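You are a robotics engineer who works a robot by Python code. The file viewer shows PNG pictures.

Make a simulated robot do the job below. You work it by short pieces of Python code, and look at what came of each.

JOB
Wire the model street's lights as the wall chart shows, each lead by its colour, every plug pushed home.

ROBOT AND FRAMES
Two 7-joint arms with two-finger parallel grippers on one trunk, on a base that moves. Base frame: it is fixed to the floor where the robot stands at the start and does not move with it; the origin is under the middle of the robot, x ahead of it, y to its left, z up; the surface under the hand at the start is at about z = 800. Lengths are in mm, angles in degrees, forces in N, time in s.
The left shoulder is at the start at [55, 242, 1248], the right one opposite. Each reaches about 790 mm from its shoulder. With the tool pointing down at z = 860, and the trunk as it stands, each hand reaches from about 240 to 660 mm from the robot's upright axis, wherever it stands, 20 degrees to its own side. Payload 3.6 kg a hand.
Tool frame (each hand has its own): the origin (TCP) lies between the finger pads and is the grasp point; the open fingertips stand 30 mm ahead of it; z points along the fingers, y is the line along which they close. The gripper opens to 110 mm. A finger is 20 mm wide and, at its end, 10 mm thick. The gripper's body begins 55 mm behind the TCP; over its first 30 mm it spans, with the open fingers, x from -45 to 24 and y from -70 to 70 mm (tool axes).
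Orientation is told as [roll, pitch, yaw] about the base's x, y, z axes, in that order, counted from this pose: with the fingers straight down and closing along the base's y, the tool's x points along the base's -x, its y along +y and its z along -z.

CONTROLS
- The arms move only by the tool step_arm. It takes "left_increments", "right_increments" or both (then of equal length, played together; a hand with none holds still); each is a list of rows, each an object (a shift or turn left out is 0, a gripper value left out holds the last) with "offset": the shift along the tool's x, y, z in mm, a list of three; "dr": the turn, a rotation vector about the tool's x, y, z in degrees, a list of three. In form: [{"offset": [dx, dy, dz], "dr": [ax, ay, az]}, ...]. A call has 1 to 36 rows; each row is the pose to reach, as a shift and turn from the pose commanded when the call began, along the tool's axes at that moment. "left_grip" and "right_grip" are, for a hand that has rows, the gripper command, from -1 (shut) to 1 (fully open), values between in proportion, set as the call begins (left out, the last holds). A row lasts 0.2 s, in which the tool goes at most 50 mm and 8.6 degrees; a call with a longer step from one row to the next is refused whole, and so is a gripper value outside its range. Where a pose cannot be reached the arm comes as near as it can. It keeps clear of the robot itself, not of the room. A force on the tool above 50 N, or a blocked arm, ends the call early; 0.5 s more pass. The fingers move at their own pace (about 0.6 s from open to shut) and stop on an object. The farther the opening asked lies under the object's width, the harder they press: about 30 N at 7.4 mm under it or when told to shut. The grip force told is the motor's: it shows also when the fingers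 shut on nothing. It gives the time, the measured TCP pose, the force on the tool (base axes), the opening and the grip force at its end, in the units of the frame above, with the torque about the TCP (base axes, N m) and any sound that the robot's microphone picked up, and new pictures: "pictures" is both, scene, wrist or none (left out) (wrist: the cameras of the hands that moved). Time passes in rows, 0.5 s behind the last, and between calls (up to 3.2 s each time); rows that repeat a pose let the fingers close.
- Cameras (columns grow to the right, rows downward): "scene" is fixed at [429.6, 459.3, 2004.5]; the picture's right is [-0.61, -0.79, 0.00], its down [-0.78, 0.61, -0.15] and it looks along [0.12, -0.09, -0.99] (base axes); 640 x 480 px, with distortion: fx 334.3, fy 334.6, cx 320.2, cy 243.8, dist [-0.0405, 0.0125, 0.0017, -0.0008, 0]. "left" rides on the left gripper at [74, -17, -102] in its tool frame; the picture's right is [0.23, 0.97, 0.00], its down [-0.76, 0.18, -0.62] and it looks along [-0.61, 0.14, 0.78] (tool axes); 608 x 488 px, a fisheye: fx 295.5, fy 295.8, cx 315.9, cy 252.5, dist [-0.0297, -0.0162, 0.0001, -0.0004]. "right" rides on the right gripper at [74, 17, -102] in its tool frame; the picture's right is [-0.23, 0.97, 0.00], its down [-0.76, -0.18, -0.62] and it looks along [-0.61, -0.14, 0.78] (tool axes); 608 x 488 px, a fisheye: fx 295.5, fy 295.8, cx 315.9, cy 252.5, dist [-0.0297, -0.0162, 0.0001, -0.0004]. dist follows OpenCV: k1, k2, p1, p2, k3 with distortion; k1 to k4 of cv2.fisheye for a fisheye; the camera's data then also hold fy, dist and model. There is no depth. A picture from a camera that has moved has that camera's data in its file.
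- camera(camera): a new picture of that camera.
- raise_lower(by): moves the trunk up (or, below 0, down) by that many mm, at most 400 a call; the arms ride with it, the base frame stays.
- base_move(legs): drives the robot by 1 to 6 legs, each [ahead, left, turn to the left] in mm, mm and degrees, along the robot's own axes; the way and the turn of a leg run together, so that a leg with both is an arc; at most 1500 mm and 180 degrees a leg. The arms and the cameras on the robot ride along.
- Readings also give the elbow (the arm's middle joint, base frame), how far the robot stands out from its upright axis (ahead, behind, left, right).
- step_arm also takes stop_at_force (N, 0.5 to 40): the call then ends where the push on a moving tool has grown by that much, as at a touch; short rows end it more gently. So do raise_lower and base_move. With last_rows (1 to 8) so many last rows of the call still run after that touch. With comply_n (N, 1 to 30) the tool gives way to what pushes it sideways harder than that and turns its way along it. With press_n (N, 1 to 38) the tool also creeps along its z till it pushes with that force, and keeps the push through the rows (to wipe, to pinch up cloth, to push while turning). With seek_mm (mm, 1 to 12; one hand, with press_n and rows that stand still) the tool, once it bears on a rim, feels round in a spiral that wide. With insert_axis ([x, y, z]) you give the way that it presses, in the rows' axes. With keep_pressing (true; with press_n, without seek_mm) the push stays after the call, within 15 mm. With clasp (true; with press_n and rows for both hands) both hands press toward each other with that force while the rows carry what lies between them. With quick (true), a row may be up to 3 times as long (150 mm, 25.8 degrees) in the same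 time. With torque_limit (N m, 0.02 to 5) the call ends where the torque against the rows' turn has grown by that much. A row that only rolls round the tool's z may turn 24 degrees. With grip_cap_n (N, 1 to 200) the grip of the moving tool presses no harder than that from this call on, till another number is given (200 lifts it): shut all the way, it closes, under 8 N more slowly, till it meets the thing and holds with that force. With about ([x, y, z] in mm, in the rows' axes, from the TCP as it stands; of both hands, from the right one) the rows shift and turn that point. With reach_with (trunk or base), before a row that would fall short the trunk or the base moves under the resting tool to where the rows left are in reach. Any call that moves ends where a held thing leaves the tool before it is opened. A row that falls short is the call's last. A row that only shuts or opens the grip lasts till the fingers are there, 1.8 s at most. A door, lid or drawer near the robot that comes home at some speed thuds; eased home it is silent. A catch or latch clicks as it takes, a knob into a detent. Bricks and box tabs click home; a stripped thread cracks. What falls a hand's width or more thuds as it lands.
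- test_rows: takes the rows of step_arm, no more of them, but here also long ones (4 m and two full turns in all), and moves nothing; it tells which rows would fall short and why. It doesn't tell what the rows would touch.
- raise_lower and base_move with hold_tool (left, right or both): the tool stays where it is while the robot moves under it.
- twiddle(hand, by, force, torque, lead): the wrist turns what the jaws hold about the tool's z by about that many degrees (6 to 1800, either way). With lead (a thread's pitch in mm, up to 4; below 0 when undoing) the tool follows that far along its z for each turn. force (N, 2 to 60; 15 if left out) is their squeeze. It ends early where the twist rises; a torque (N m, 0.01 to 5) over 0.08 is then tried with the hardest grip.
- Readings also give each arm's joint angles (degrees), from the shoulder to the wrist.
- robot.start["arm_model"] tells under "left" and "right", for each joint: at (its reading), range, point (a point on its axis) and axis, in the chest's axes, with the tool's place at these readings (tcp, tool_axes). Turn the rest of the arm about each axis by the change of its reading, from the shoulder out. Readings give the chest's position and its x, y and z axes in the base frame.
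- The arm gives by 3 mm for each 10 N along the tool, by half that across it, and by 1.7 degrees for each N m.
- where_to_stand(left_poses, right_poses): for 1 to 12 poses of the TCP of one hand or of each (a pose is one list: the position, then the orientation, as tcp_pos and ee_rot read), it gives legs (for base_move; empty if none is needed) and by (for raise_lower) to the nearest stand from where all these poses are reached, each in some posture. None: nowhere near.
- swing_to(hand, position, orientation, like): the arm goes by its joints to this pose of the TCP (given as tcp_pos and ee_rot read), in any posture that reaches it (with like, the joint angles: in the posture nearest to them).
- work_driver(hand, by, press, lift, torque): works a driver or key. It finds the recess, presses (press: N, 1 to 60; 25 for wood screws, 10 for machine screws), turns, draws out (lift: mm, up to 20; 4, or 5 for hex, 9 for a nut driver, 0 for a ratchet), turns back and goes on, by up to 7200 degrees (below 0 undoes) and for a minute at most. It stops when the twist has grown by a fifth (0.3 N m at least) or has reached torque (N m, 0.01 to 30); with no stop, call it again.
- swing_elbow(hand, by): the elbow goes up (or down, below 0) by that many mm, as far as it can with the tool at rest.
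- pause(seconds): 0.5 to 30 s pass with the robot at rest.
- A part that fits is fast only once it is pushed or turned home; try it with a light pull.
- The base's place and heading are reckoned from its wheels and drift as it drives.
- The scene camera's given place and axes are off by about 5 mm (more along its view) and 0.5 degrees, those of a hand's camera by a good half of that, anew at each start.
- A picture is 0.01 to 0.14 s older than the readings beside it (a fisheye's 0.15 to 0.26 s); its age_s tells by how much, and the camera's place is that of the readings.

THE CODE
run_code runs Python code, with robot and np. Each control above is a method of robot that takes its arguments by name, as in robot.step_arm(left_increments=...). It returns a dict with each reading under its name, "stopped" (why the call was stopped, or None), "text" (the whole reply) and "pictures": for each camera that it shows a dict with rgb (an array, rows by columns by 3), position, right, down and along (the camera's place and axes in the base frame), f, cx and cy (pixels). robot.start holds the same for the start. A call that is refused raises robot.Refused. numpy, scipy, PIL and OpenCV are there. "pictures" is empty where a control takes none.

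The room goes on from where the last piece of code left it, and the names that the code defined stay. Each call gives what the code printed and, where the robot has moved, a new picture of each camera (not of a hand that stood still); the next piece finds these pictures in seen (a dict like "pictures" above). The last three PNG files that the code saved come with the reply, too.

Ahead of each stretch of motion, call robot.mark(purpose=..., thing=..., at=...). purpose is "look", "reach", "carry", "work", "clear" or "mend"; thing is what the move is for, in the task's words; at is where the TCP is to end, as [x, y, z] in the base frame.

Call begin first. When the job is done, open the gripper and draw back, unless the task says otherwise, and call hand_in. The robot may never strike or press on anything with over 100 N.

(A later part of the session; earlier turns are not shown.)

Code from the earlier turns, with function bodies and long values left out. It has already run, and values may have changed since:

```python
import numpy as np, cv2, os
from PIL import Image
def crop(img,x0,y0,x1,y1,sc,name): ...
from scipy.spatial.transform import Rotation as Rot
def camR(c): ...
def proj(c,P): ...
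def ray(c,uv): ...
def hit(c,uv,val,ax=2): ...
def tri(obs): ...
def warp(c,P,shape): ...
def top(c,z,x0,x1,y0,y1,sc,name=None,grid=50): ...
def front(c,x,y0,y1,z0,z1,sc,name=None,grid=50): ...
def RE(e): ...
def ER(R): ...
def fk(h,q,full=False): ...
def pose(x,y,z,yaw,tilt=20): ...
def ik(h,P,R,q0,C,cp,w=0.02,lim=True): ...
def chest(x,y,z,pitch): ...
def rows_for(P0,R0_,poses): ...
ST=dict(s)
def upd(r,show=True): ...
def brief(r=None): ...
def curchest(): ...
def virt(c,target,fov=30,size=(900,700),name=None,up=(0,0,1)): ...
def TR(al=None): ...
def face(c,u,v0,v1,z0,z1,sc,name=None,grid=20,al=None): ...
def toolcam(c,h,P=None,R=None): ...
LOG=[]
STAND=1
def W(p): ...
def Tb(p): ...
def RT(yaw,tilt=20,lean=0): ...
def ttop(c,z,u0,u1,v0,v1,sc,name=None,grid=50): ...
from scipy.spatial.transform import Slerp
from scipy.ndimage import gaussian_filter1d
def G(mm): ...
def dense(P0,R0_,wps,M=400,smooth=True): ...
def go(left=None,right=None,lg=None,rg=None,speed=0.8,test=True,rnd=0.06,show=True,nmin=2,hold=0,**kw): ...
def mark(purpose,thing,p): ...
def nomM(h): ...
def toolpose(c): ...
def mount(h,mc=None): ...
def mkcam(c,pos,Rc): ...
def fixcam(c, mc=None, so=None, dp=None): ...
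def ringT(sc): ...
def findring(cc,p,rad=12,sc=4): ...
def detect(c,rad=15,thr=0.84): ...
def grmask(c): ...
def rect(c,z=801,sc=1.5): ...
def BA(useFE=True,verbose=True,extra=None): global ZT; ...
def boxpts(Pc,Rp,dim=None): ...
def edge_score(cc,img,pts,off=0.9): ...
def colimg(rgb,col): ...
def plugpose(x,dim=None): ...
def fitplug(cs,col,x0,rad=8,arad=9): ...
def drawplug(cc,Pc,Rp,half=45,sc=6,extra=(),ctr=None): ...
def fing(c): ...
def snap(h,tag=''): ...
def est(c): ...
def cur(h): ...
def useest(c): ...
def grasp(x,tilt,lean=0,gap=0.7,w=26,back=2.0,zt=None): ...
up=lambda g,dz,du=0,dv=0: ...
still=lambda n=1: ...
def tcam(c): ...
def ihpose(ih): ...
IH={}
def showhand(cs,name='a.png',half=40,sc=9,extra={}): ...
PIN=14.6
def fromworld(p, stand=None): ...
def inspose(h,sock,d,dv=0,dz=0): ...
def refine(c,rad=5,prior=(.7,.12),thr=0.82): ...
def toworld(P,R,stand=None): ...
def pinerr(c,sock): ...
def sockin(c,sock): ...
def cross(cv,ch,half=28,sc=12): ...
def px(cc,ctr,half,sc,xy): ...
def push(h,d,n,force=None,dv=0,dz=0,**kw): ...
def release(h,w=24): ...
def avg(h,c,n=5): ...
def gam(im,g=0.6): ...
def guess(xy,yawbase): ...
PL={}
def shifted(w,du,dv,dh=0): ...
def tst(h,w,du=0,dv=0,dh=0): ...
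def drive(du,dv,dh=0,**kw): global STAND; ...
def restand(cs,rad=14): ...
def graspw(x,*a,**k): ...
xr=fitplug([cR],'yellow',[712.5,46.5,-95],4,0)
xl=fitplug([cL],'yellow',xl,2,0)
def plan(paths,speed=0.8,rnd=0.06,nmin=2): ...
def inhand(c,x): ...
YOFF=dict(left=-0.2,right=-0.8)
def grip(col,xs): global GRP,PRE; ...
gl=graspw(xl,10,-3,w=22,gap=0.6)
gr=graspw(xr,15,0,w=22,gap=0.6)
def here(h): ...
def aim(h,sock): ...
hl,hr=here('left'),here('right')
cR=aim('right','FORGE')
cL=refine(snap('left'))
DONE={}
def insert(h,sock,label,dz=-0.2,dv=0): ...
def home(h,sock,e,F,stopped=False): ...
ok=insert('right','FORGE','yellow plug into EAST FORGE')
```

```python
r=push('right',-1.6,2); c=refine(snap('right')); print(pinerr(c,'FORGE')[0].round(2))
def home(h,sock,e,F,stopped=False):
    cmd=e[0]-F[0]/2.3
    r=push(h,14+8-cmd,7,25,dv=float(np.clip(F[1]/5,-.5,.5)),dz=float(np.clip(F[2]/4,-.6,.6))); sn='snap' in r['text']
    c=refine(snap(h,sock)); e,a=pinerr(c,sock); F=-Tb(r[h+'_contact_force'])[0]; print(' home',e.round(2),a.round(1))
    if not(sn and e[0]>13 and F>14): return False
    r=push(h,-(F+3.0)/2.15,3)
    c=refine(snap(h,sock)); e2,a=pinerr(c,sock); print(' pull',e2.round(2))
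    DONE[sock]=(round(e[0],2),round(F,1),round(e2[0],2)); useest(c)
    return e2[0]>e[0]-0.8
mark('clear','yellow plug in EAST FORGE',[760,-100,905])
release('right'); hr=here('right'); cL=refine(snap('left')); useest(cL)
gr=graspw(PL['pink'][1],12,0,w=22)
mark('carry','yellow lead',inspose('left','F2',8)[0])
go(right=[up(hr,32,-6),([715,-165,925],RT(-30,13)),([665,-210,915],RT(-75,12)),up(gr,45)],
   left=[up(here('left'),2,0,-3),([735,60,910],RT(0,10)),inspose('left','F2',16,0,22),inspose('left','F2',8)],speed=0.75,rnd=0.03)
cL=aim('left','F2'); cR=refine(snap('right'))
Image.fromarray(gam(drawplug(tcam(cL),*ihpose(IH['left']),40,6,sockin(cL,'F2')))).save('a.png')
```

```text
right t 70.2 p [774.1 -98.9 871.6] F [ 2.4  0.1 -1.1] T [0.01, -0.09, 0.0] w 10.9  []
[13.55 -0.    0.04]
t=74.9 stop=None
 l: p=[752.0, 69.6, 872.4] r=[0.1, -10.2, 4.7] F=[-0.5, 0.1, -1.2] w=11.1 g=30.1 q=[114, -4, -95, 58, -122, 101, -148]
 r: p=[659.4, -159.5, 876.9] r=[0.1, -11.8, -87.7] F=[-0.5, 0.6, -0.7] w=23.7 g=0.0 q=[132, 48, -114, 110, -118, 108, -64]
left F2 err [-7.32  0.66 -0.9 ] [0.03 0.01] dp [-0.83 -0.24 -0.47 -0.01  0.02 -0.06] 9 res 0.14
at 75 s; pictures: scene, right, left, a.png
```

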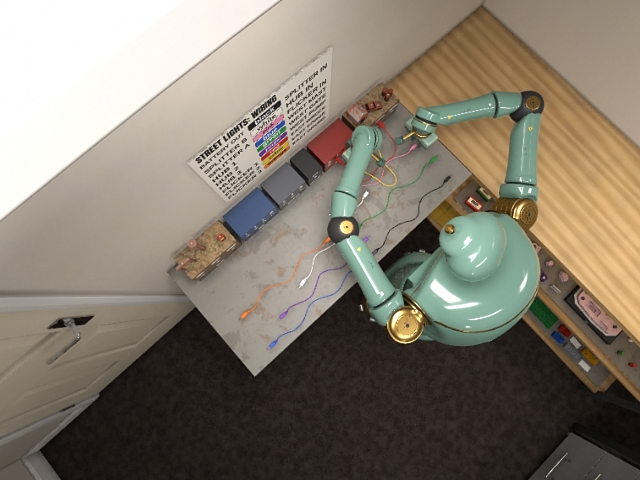

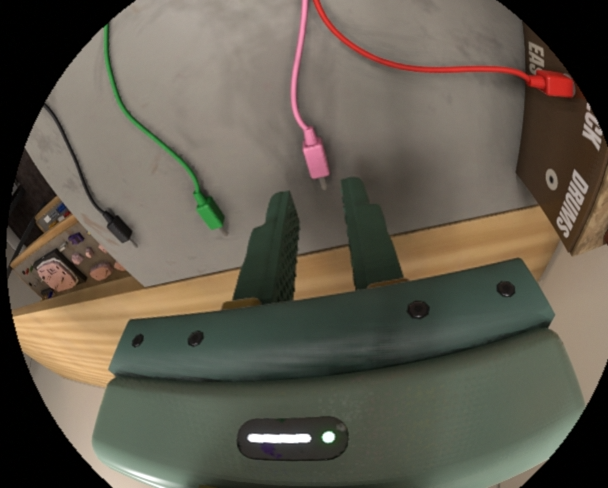

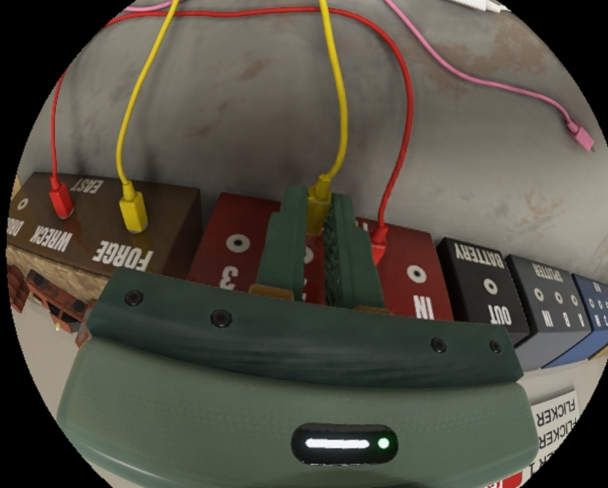

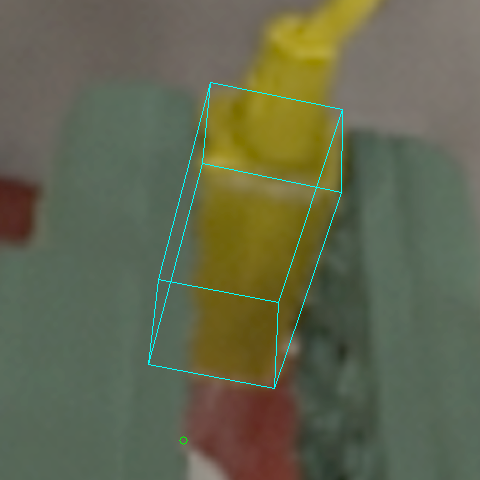

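```python
ok=insert('left','F2','yellow plug into FLICKER 2',dz=-0.4); print(ok)
```

```text
enter [ 2.67  0.33 -0.27] F [-2.1  1.7  0.1]  9
left t 78.1 p [776.6   7.1 873.2] F [-22.    5.2  -1.4] T [0.1, 0.56, 0.07] w 11.1  ['heard: snap']
 home [14.09  0.36 -0.41] [ 0.7 -1.2]
left t 78.9 p [774.4   7.7 873.2] F [ 4.1 -0.3 -1.7] T [-0.01, -0.09, -0.03] w 11.0  []
 pull [13.95  0.41  0.05]
True
at 79 s; pictures: scene, left
```

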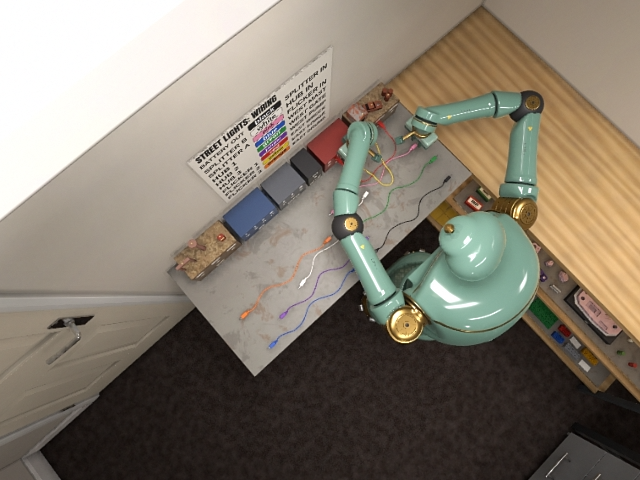

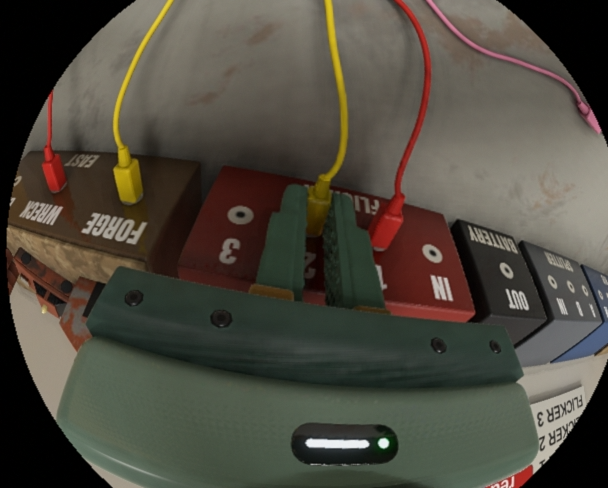

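```python
mark('clear','yellow plug in FLICKER 2',[765,6,905])
release('left',22); hl=here('left')
gl=graspw(PL['pink'][0],12,0,w=22)
mark('reach','pink lead',gl[0])
go(left=[up(hl,35,-6),([725,70,925],RT(30,11)),([675,150,910],RT(75,12)),up(gl,35)],speed=0.8,rnd=0.03)
cL=refine(snap('left')); cR=refine(snap('right'))
xl=fitplug([cL],'pink',PL['pink'][0],6,9); xr=fitplug([cR],'pink',PL['pink'][1],6,9); print(xl,xr,list(cL['rings']),list(cR['rings']),cL['dp'].round(2),cR['dp'].round(2))
def scene(name='b.png',z=805):
    c=robot.camera(camera='scene')['pictures']['scene']; return ttop(c,z,400,880,-320,760,1.3,name,0)
scene()
Image.fromarray(np.hstack([drawplug(fixcam(cL),*plugpose(xl),40,4),drawplug(fixcam(cR),*plugpose(xr),40,4)])).save('a.png')
```

```text
t=83.8 stop=None
 l: p=[642.2, 224.6, 869.0] r=[0.1, -12.0, 93.0] F=[-0.7, -0.4, 0.3] w=21.5 g=0.1 q=[113, 23, -92, 98, -132, 125, -62]
 r: p=[659.2, -161.0, 877.6] r=[0.1, -11.9, -87.6] F=[0.2, 0.5, -0.1] w=23.7 g=0.1 q=[132, 48, -114, 110, -118, 108, -64]
[660.94839378 177.43109888  85.28474617] [ 643.84503563 -221.98427519  -88.41176366] ['SIN', 'BAT'] ['DRUMS'] [ 0.81 -1.34 -0.    0.03 -0.01 -0.12] [ 0.16  0.21  0.01  0.   -0.    0.02]
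at 84 s; pictures: scene, left, b.png, a.png
```

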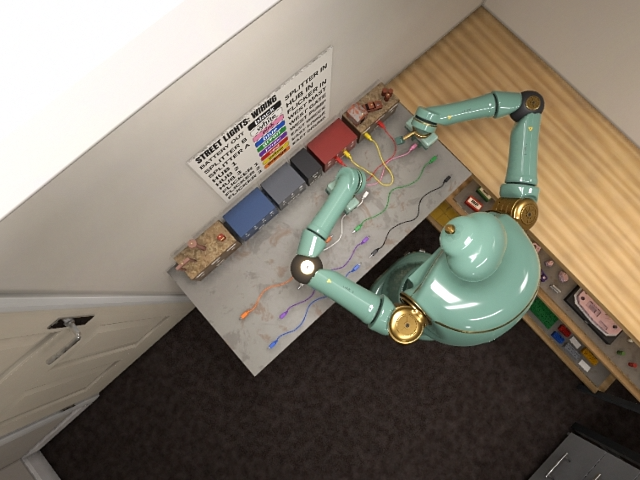

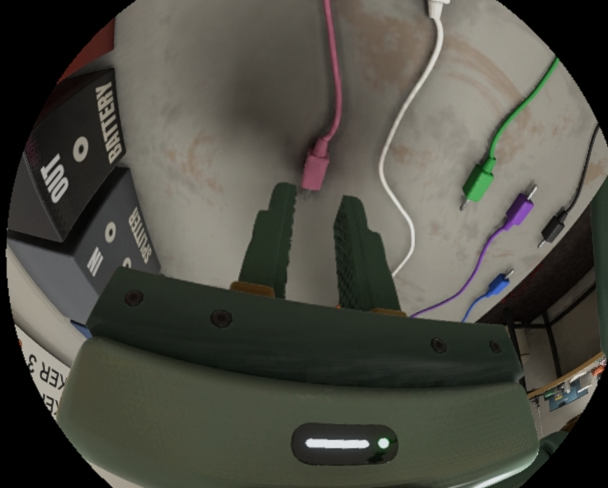

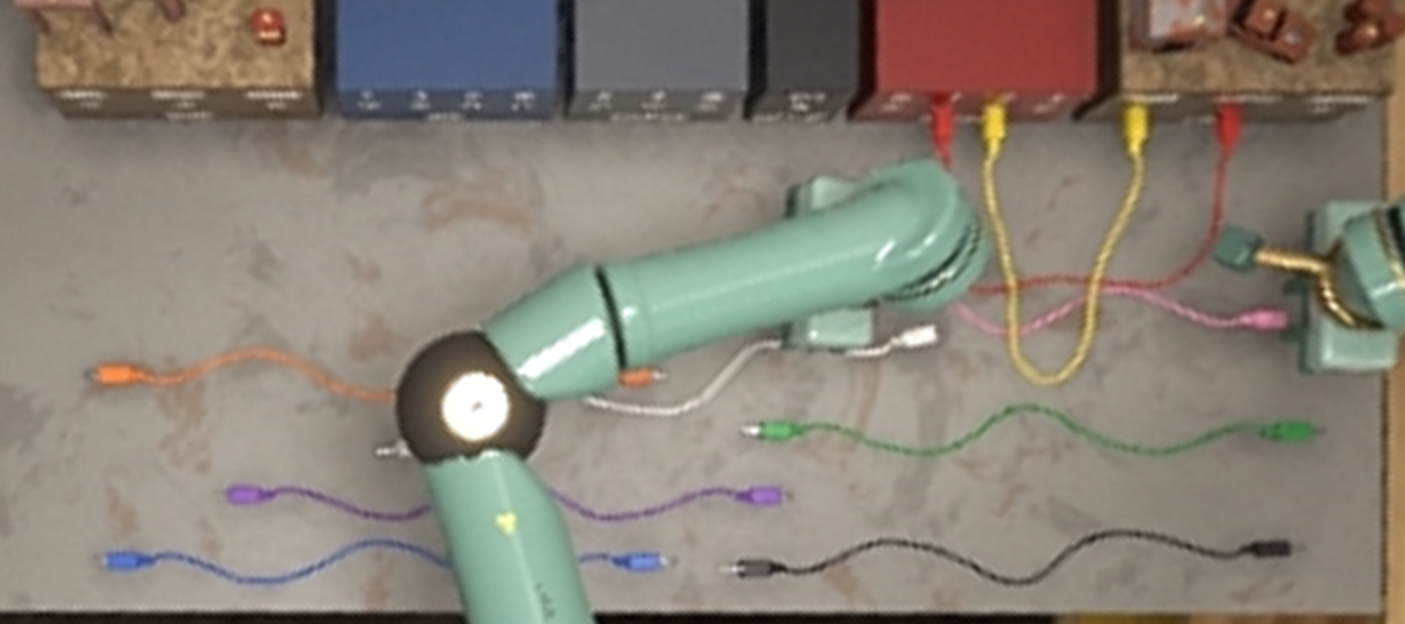

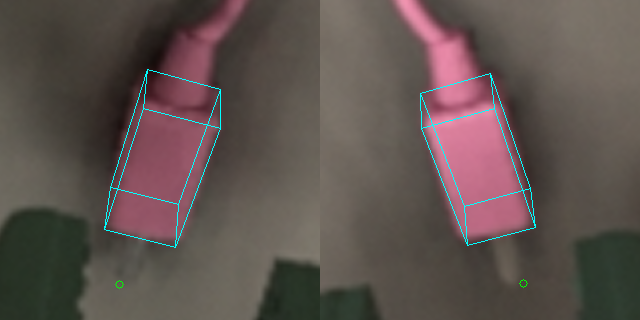

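```python
xl[2]=87.0; xr[2]=-90.0
useest(cL); useest(cR)
gl=graspw(xl,12,0,w=22,gap=0.6); gr=graspw(xr,12,0,w=22,gap=0.6)
r=go(left=[up(gl,10),gl],right=[up(gr,10),gr],speed=0.11,stop_at_force=6)
grip('pink',dict(left=xl,right=xr))
hl,hr=here('left'),here('right')
PA=dict(left=[up(hl,45,-15),up(hl,85,-105,0),([560,200,975],RT(60,12)),([640,275,975],RT(22,12)),inspose('left','SA',35,0,55),inspose('left','SA',8)],
   right=[up(hr,45,-15),up(hr,85,-95,12),([555,-130,975],RT(-60,12)),([640,20,975],RT(-22,12)),inspose('right','FIN',35,0,55),inspose('right','FIN',8)])
a=plan(PA,0.75,0.03); print(len(a['left_increments']),robot.test_rows(**a)['text'])
print(tst('left',PA['left']+[inspose('left','SA',-24)]),tst('right',PA['right']+[inspose('right','FIN',-24)]))
```

```text
t=86.3 stop=None
 l: p=[643.8, 223.9, 830.6] r=[0.3, -12.1, 91.9] F=[0.2, -0.7, -1.3] w=21.5 g=0.1 q=[109, 23, -93, 97, -134, 121, -60]
 r: p=[658.3, -159.6, 832.9] r=[-0.1, -11.9, -85.8] F=[0.1, -0.3, -0.1] w=23.7 g=0.0 q=[126, 48, -115, 110, -120, 103, -61]
left z 832.6 plug [660.7 177.8  85.1] in hand [-2.4  -0.56 27.56] 12.1 ['SIN', 'BAT']
right z 833.5 plug [ 643.3 -221.7  -87.5] in hand [-2.23 -0.1  28.42] 11.9 ['DRUMS']
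t=87.2 stop=None
 l: p=[643.6, 222.9, 833.2] r=[0.3, -12.3, 91.8] F=[0.0, 0.6, -1.0] w=11.0 g=30.4 q=[109, 23, -93, 97, -134, 121, -60]
 r: p=[658.3, -160.2, 832.7] r=[-0.1, -11.9, -85.5] F=[0.7, 0.9, -0.5] w=11.1 g=30.0 q=[126, 48, -115, 110, -120, 103, -62]
23 every row is in reach
ok rt: row 5, 6, 7 (row 5: the arm would meet the other arm; short by 116.0 mm and 23.0 degrees; the last pose is in reach with the trunk moved by -
at 87 s; pictures: scene, right, left, a.png
```

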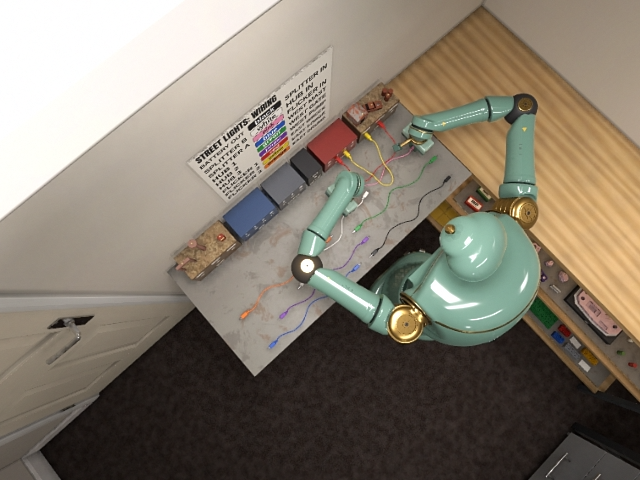

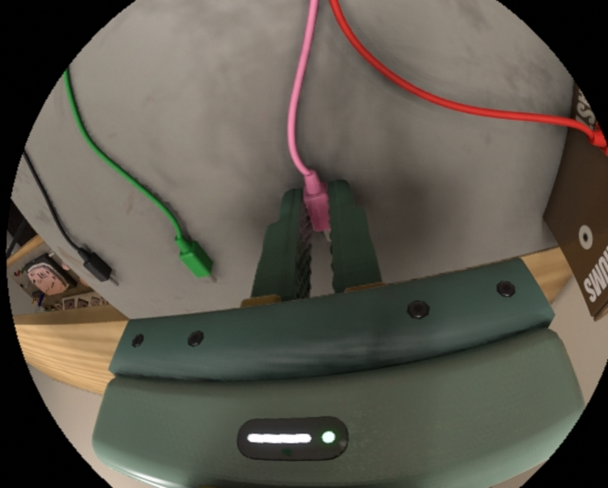

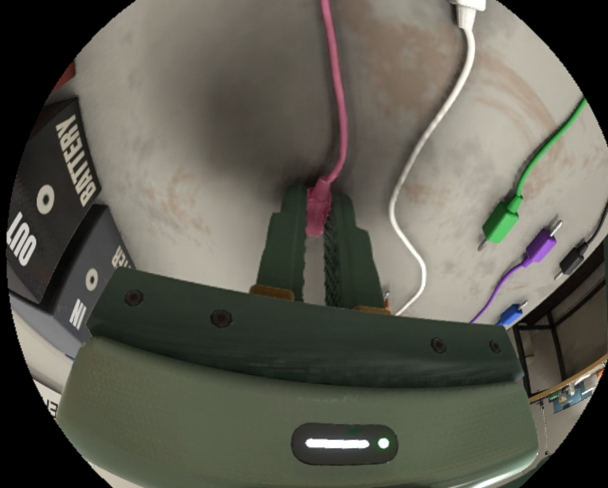

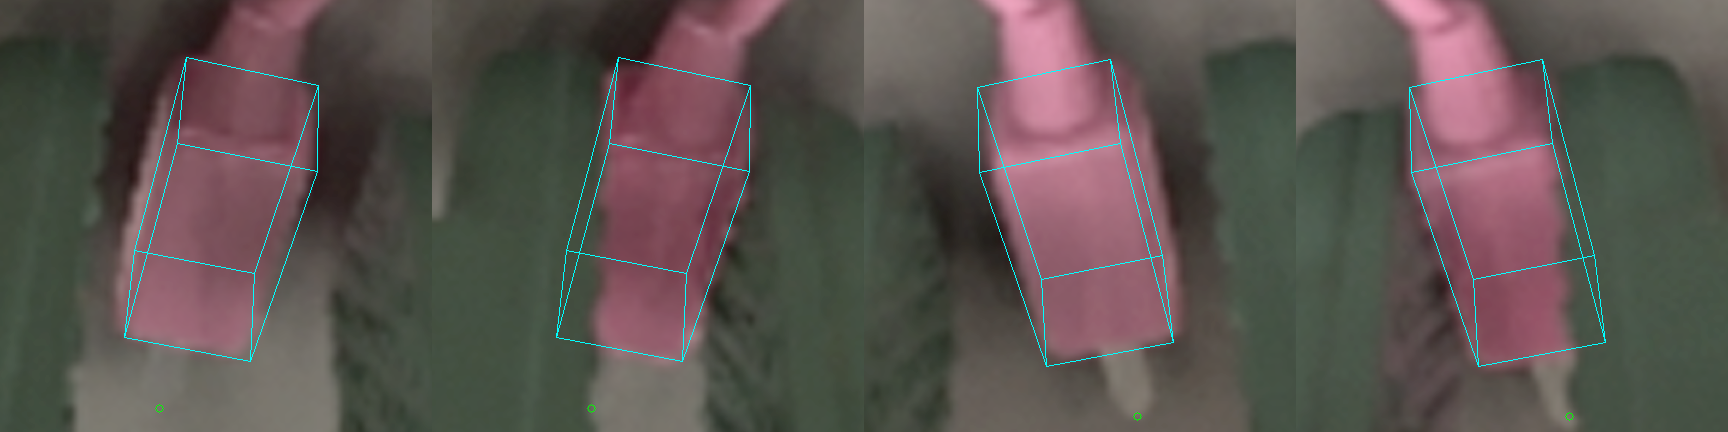

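```python
mark('carry','pink lead',inspose('left','SA',8)[0])
go(left=PA['left'][:3],right=PA['right'][:3],speed=0.65,rnd=0.04)
_=scene()
```

```text
t=90.6 stop=None
 l: p=[541.5, 246.2, 974.4] r=[-0.2, -11.8, 64.7] F=[-0.5, -0.2, 0.9] w=11.0 g=30.2 q=[129, 34, -86, 122, -120, 130, -79]
 r: p=[565.7, -82.5, 976.2] r=[-0.3, -12.3, -55.4] F=[0.7, 0.3, 0.0] w=11.0 g=30.1 q=[145, 42, -103, 126, -107, 115, -78]
at 91 s; pictures: scene, right, left, b.png
```

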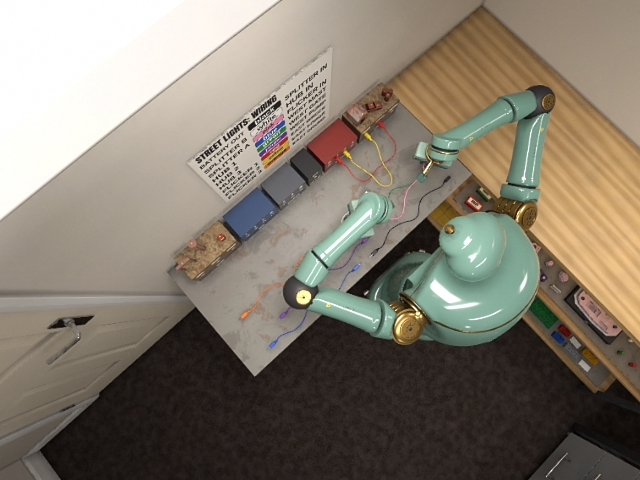

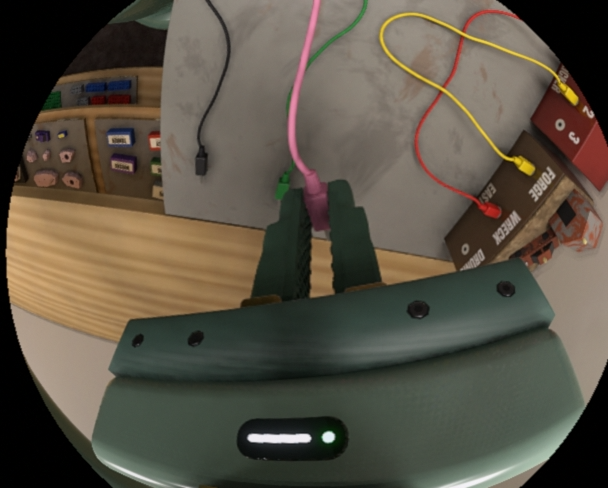

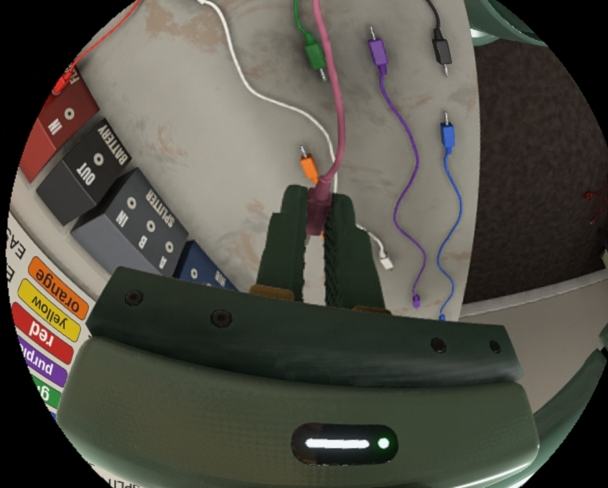

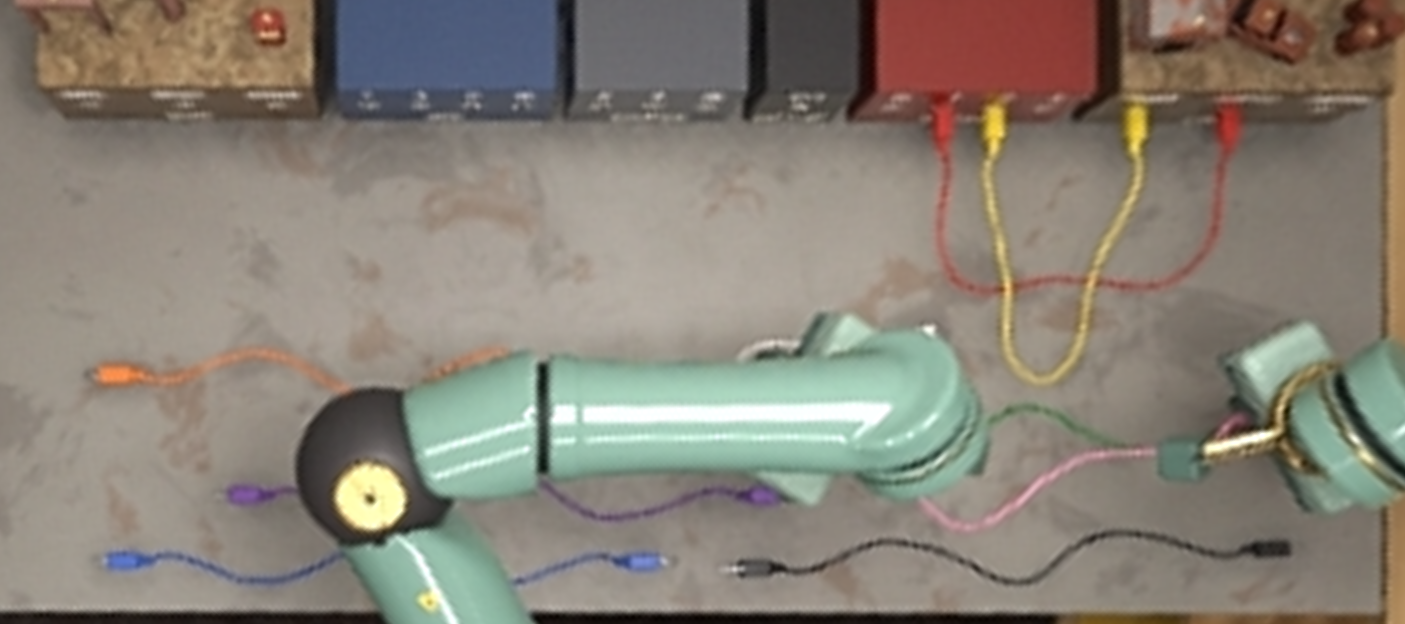

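```python
cchk=snap('left'); crop(cchk['rgb'],520,130,608,260,5,'b.png'); print(hit(fixcam(cchk),(597,195),0))
go(left=PA['left'][3:],right=PA['right'][3:],speed=0.75,rnd=0.04)
cL=aim('left','SA'); cR=aim('right','FIN')
def chk(cL,cR):
    Image.fromarray(gam(np.hstack([cross(cR,cL,22,9),drawplug(tcam(cL),*ihpose(IH['left']),33,6),cross(cL,cR,22,9),drawplug(tcam(cR),*ihpose(IH['right']),33,6)]))).save('a.png')
chk(cL,cR)
```

```text
[[-1007.02733663  1120.08710168     0.        ]]
t=94.0 stop=None
 l: p=[724.5, 359.8, 871.8] r=[0.1, -12.2, 4.8] F=[0.7, -0.3, 0.3] w=11.0 g=30.6 q=[117, 43, -98, 92, -121, 95, -159]
 r: p=[740.9, 143.9, 872.9] r=[0.2, -12.2, 5.2] F=[0.0, -0.4, -0.9] w=11.0 g=29.9 q=[122, 1, -106, 68, -108, 89, -140]
left SA err [-6.38 -0.15  0.27] [0.19 0.06] dp [ 1.28  0.08  0.7  -0.04 -0.04 -0.03] 11 res 0.12
right FIN err [-8.82  0.64 -0.08] [0.53 0.27] dp [ 0.79 -0.18 -0.45 -0.03 -0.   -0.04] 6 res 0.24
at 94 s; pictures: scene, right, left, b.png, a.png
```

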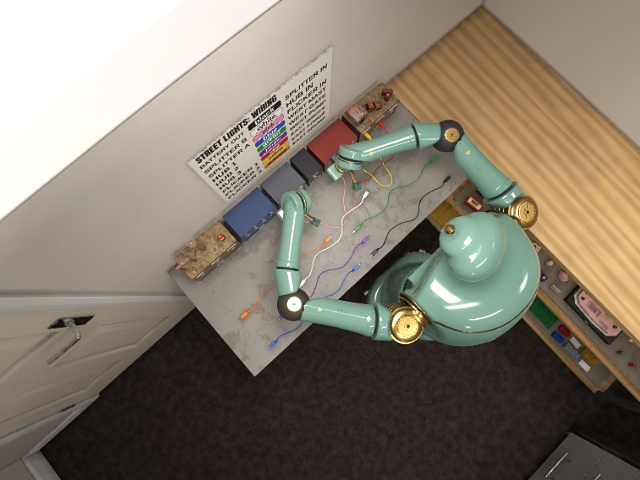

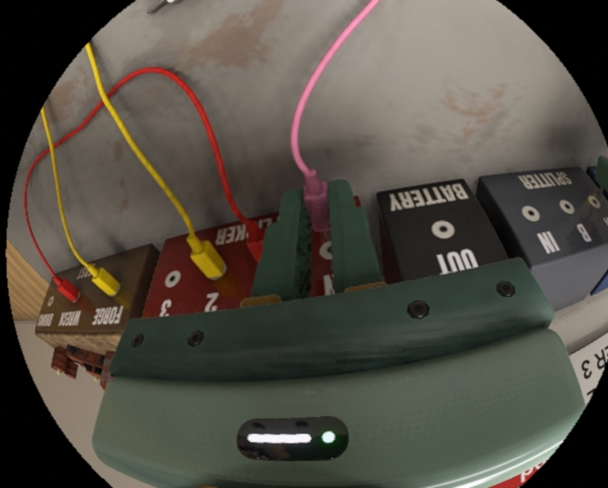

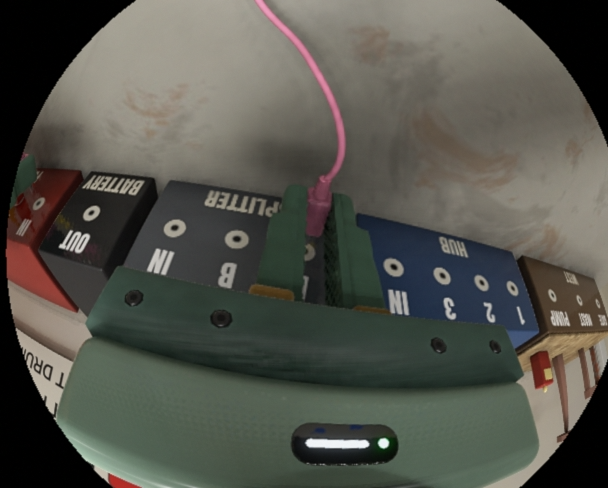

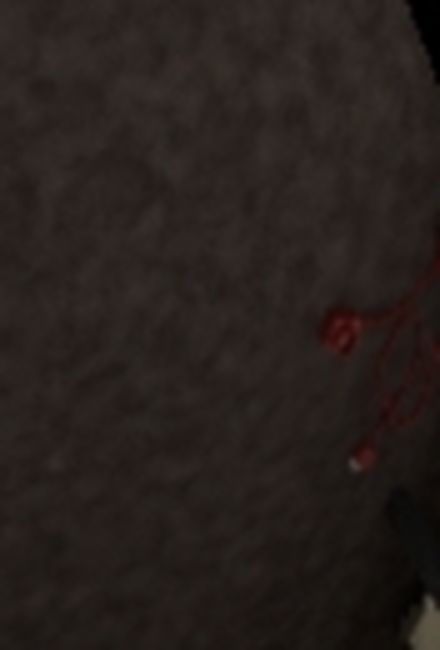

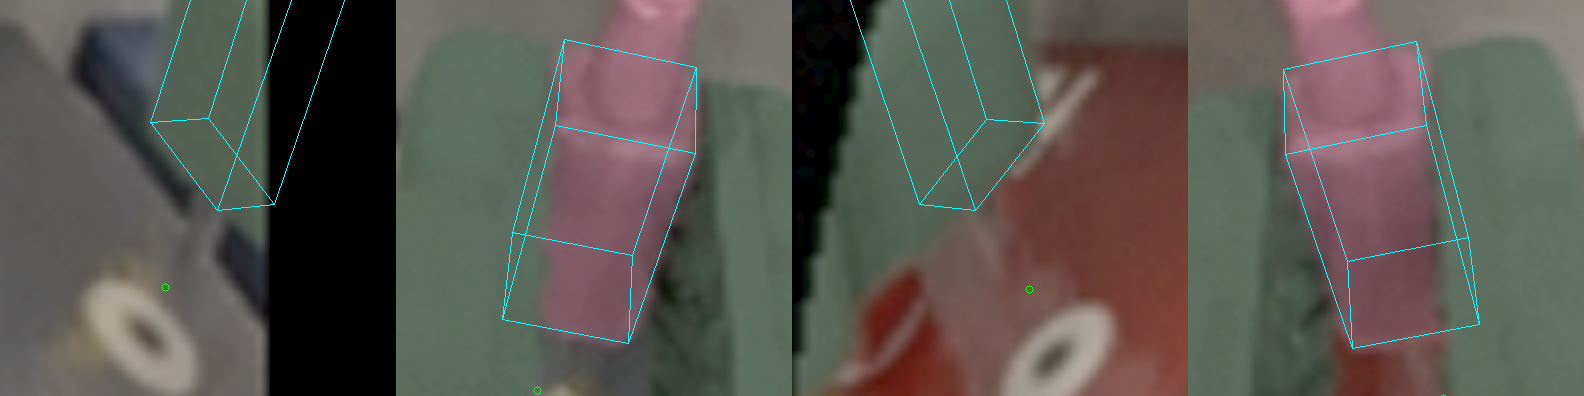

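```python
def home(h,sock,e,F,stopped=False):
    cmd=e[0]-F[0]/2.3
    r=push(h,14+7.6-cmd,7,25,dv=float(np.clip(F[1]/5,-.5,.5)),dz=float(np.clip(F[2]/4,-.6,.6))); sn='snap' in r['text']
    c=refine(snap(h,sock)); e,a=pinerr(c,sock); F=-Tb(r[h+'_contact_force'])[0]; print(' home',e.round(2),a.round(1))
    if not(sn and e[0]>13 and F>14): return False
    r=push(h,-(F+2.6)/2.25,3)
    c=refine(snap(h,sock)); e2,a=pinerr(c,sock); print(' pull',e2.round(2))
    DONE[sock]=(round(e[0],2),round(F,1),round(e2[0],2)); useest(c)
    return e2[0]>e[0]-0.8
ok=insert('right','FIN','pink plug into FLICKER IN',dz=-0.5); print(ok)
if ok:
    release('right',22)
    cL=aim('left','SA')
    ok=insert('left','SA','pink plug into SPLITTER A',dz=-0.5); print(ok)
```

```text
enter [ 3.82 -0.06 -1.28] F [-2.  -0.8 -0.1]  6
right t 97.5 p [775.5  82.3 872.4] F [-16.9  -2.   -1.7] T [-0.13, 0.37, -0.04] w 11.0  ['heard: snap']
 home [14.64  0.03 -1.42] [ 0.3 -1.2]
right t 98.4 p [775.4  82.6 871.6] F [ 2.2 -2.  -0.6] T [-0.02, -0.06, -0.01] w 11.0  []
 pull [14.75  0.09 -1.29]
True
left SA err [-7.2   0.01 -0.15] [0.18 0.08] dp [ 1.23 -0.82 -0.31 -0.1  -0.02 -0.01] 10 res 0.13
enter [ 4.37  0.57 -1.01] F [-1.7  1.7 -1.9]  10
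left t 102.5 p [773.8 300.4 871. ] F [-19.1   2.5  -0.9] T [-0.02, 0.32, 0.06] w 11.0  ['heard: snap']
 home [14.87  0.63 -1.26] [ 0.4 -1.1]
left t 103.2 p [773.3 300.4 870.5] F [ 2.4  1.7 -1. ] T [0.09, -0.03, 0.11] w 11.0  []
 pull [14.89  0.63 -1.01]
True
at 103 s; pictures: scene, right, left
```

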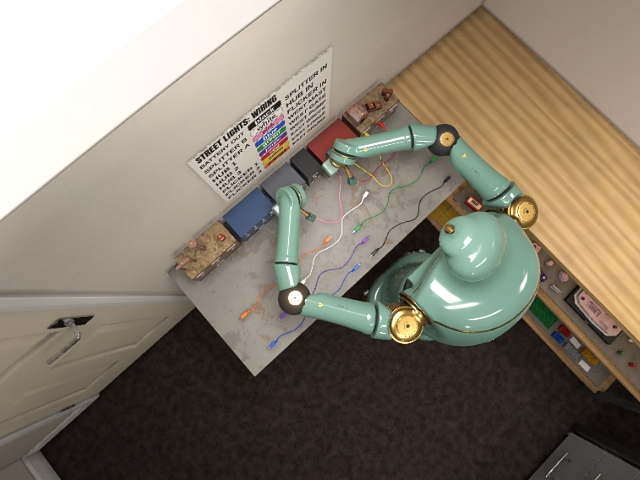

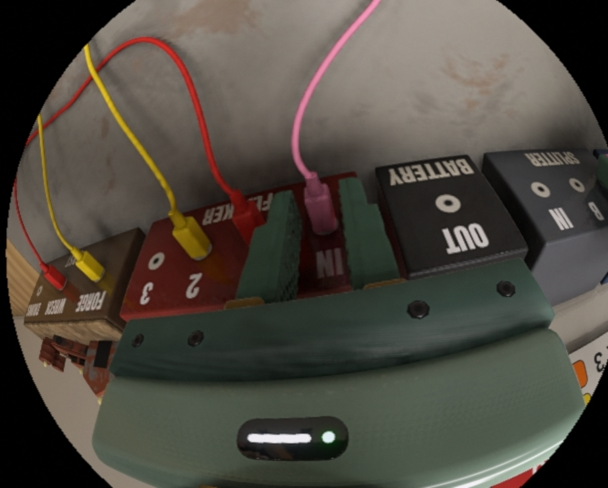

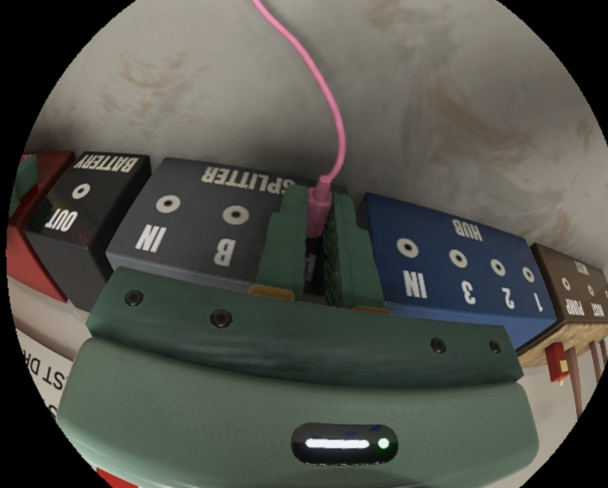

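```python
YOFF=dict(left=-0.55,right=-0.6)
def tst2(L,Rr,du=0,dv=0,dh=0):
    a={}
    for h,w in(('left',L),('right',Rr)):
        P0,R0_=cur(h); a[h+'_increments']=rows_for(P0,R0_,[(W(p),R) for p,R in shifted(w,du,dv,dh)])
    t=robot.test_rows(**a)['text']
    return 'ok' if 'every row is in reach' in t else t[:200]
gl=graspw(PL['orange'][0],12,0,w=22); gr=graspw(PL['orange'][1],12,0,w=22)
for dv in(250,290,330,400): print(dv,tst2([up(gl,70),gl],[up(gr,70),gr],0,dv))
hl,hr=here('left'),here('right')
for dv,dh in((0,0),(-30,0),(-50,0),(-60,0)):
    print(dv,dh,tst2([up(hl,40,-30),inspose('left','F3',8),inspose('left','F3',-24)],[up(hr,40,-30,-100),inspose('right','DRUMS',8),inspose('right','DRUMS',-24)],0,dv,dh))
print(ST['stands out'])
```

```text
250 ok
290 ok
330 ok
400 ok
0 0 ok
-30 0 ok
-50 0 ok
-60 0 ok
[683.0, 282.0, 493.0, 300.0]
at 103 s; pictures: scene
```

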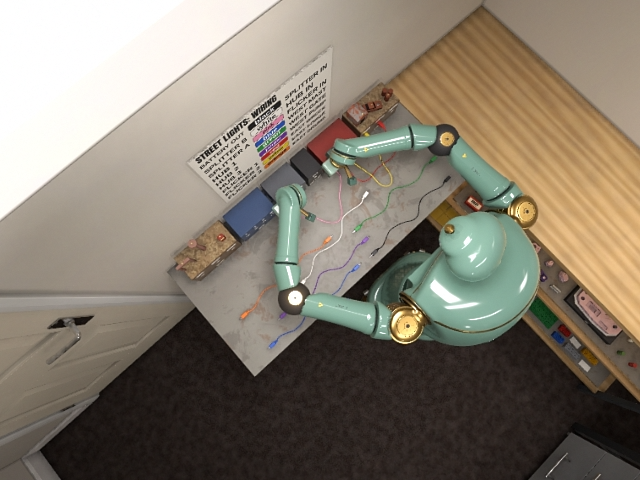

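```python
def locate(col,rad=6):
    cL=snap('left'); cR=snap('right')
    if len([c for c in LOG if c['stand']==STAND])<=2: restand([cL,cR])
    else: refine(cL); refine(cR)
    xl=fitplug([cL],col,PL[col][0],rad,9); xr=fitplug([cR],col,PL[col][1],rad,9)
    print(xl.round(1),PL[col][0].round(1),xr.round(1),PL[col][1].round(1),cL['dp'].round(1),cR['dp'].round(1))
    Image.fromarray(np.hstack([drawplug(fixcam(cL),*plugpose(xl),40,4),drawplug(fixcam(cR),*plugpose(xr),40,4)])).save('a.png')
    useest(cL); useest(cR)
    return cL,cR,xl,xr
mark('clear','pink plugs',[765,299,905])
release('left',22); hl,hr=here('left'),here('right')
mark('reach','orange lead',gl[0])
go(left=[up(hl,35,-6),([715,320,925],RT(25,12)),up(gl,55,0,-300)],right=[up(hr,35,-6),([715,50,925],RT(-25,12)),up(gr,55,0,-300)],speed=0.8,rnd=0.04)
drive(0,300)
cL,cR,xl,xr=locate('orange')
```

```text
t=107.8 stop=None
 l: p=[563.6, 403.7, 888.7] r=[0.1, -11.9, 97.8] F=[0.6, 0.4, -1.1] w=21.7 g=0.1 q=[121, 59, -96, 121, -131, 127, -71]
 r: p=[596.2, 25.8, 887.5] r=[0.0, -12.0, -85.3] F=[0.6, -0.3, -0.2] w=21.6 g=0.0 q=[128, 20, -103, 109, -110, 110, -40]
t=110.0 stop=None
 l: p=[540.6, 705.1, 886.8] r=[0.2, -11.8, 98.0] F=[-0.8, 0.3, 0.7] w=21.7 g=0.0 q=[121, 59, -96, 121, -131, 127, -70]
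 r: p=[573.1, 326.4, 889.7] r=[0.1, -12.1, -85.5] F=[0.3, 1.0, -0.4] w=21.6 g=0.0 q=[128, 20, -103, 109, -110, 110, -40]
base [123.1 366.1] 4.6
stand 3 [-0.47 -2.96 -0.02] max res px 0.21 [['GATE'], ['SB', 'SIN', 'BAT']]
[594.9 665.   90.3] [593.6 663.8  93.3] [596.4 266.7 -89.2] [596.2 267.1 -89.7] [ 0.2 -0.7 -0.4 -0.   0.  -0. ] [-0.2  0.7 -0.8 -0.   0.   0.1]
at 110 s; pictures: scene, right, left, a.png
```

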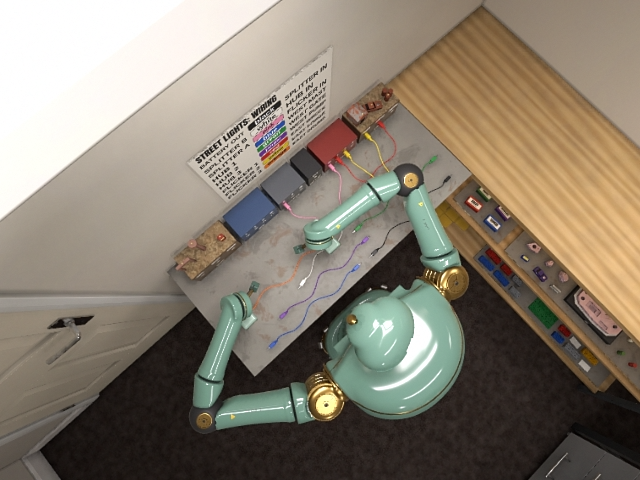

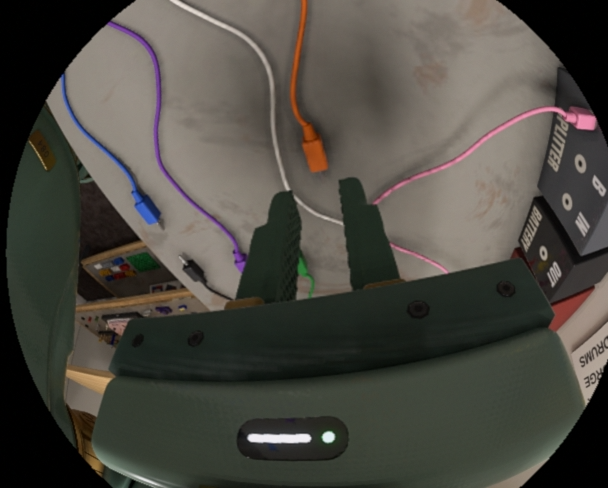

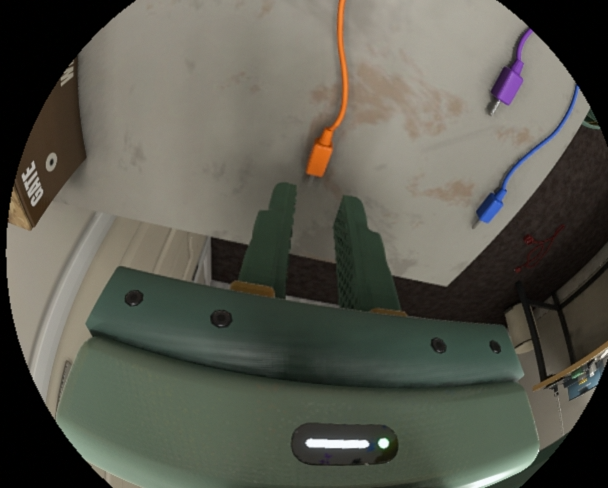

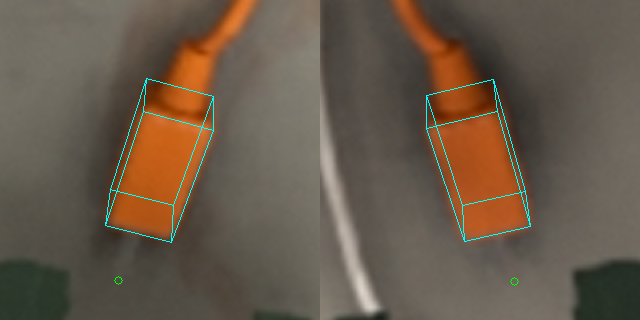

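```python
def down(col,xl,xr,tl=12,tr=12,w=21.7):
    global gl,gr
    gl=graspw(xl,tl,0,w=w,gap=0.9); gr=graspw(xr,tr,0,w=w,gap=0.9)
    go(left=[up(gl,20),gl],right=[up(gr,20),gr],speed=0.27,show=False)
    grip(col,dict(left=xl,right=xr))
    for h in IH: IH[h][2]-=0.7
xl[2]=91.5
down('orange',xl,xr)
```

```text
left z 833.37 plug [596.1 665.3  91.5] in hand [-3.12  0.44 28.49] 12.0 ['GATE']
right z 832.83 plug [595.8 268.  -90.1] in hand [-0.24 -0.74 27.33] 12.0 ['SIN', 'BAT']
t=112.6 stop=None
 l: p=[540.5, 707.2, 833.6] r=[0.1, -12.3, 96.2] F=[-1.1, 0.2, -0.3] w=11.2 g=30.1 q=[113, 59, -98, 122, -135, 119, -66]
 r: p=[572.1, 325.7, 834.5] r=[-0.1, -12.0, -84.4] F=[-1.3, -0.5, -0.4] w=10.8 g=30.4 q=[122, 20, -106, 110, -115, 104, -37]
at 113 s; pictures: scene, right, left, a.png
```

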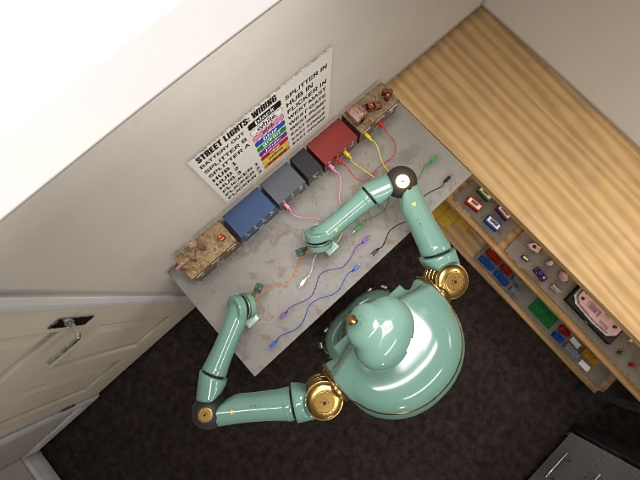

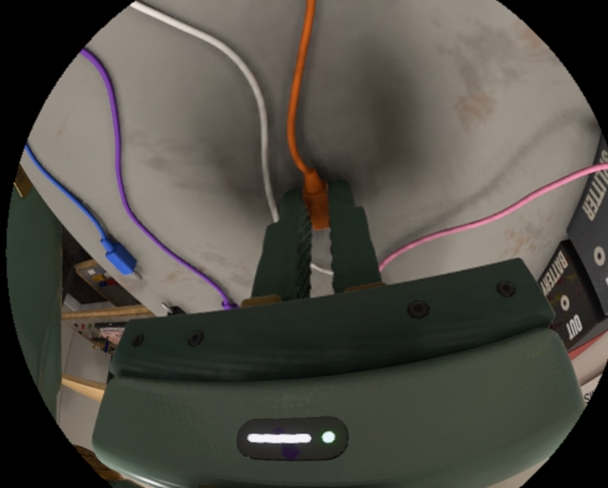

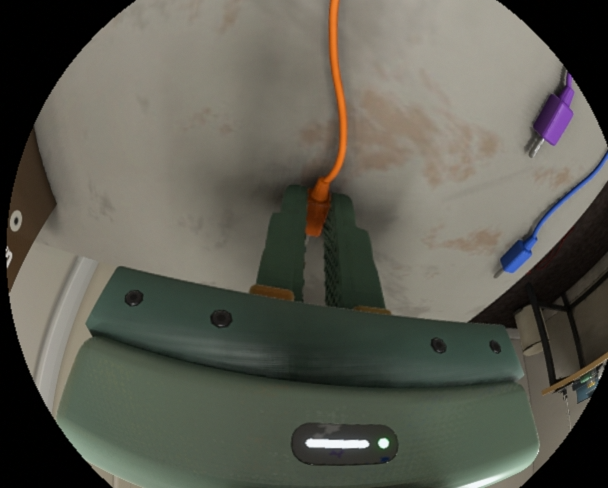

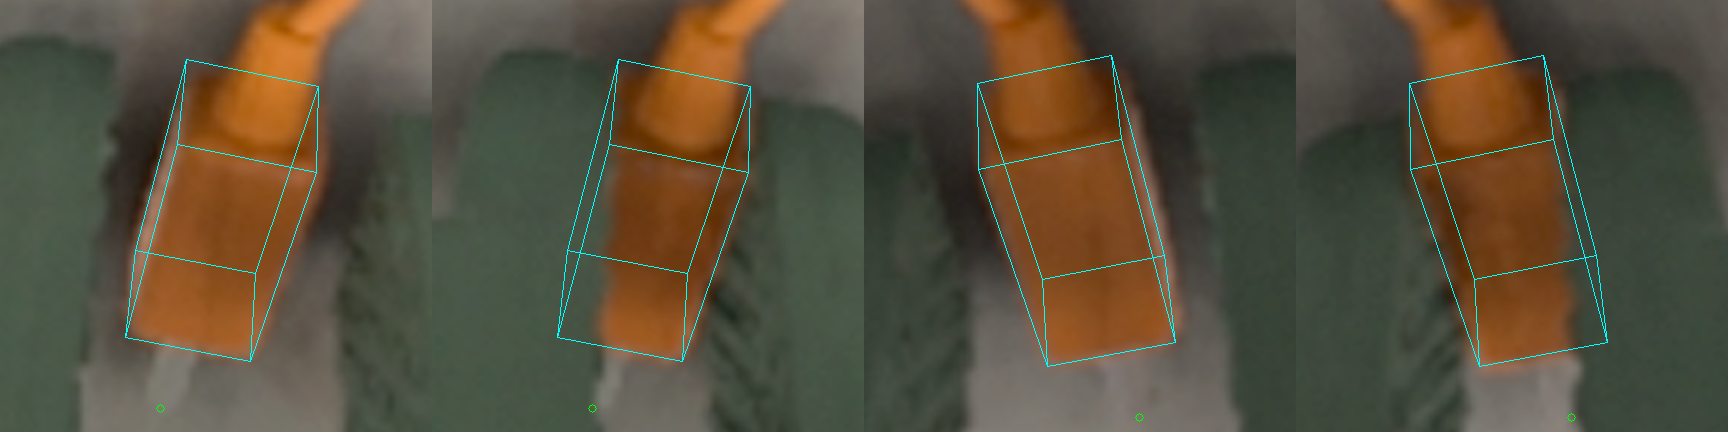

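```python
hl,hr=here('left'),here('right')
mark('carry','orange lead',inspose('left','F3',8)[0])
D=-330
go(left=[up(hl,45,0,-5),([620,510,965],RT(55,12)),up(inspose('left','F3',60,0,105),0,0,-D)],
   right=[up(hr,45,0,5),([620,215,965],RT(-55,12)),up(inspose('right','DRUMS',60,0,105),0,0,-D)],speed=0.8,rnd=0.04)
drive(0,D)
cL=snap('left'); cR=snap('right'); restand([cL,cR]); useest(cL); useest(cR)
_=scene()
```

```text
t=116.6 stop=None
 l: p=[672.4, 358.0, 978.8] r=[-0.5, -12.3, 5.1] F=[-0.3, -0.3, 0.0] w=11.2 g=30.2 q=[128, -1, -92, 71, -116, 109, -142]
 r: p=[695.5, 148.9, 973.0] r=[0.1, -12.2, 5.1] F=[0.2, 0.3, 0.5] w=10.8 g=29.7 q=[144, 49, -114, 100, -105, 97, -163]
t=119.0 stop=None
 l: p=[699.4, 21.8, 980.6] r=[-0.5, -12.3, 5.1] F=[-0.4, 0.8, -0.7] w=11.2 g=30.1 q=[128, -1, -92, 71, -116, 109, -142]
 r: p=[719.3, -186.9, 975.2] r=[0.1, -12.2, 5.0] F=[0.6, 0.4, 0.0] w=10.8 g=30.2 q=[144, 49, -114, 100, -105, 97, -163]
base [123.4  25.4] 4.6
stand 4 [-1.08  5.11  0.26] max res px 0.09 [['H1', 'H2', 'H3', 'HIN', 'SB', 'SIN', 'BAT', 'DRUMS'], ['F3']]
at 119 s; pictures: scene, right, left, b.png
```

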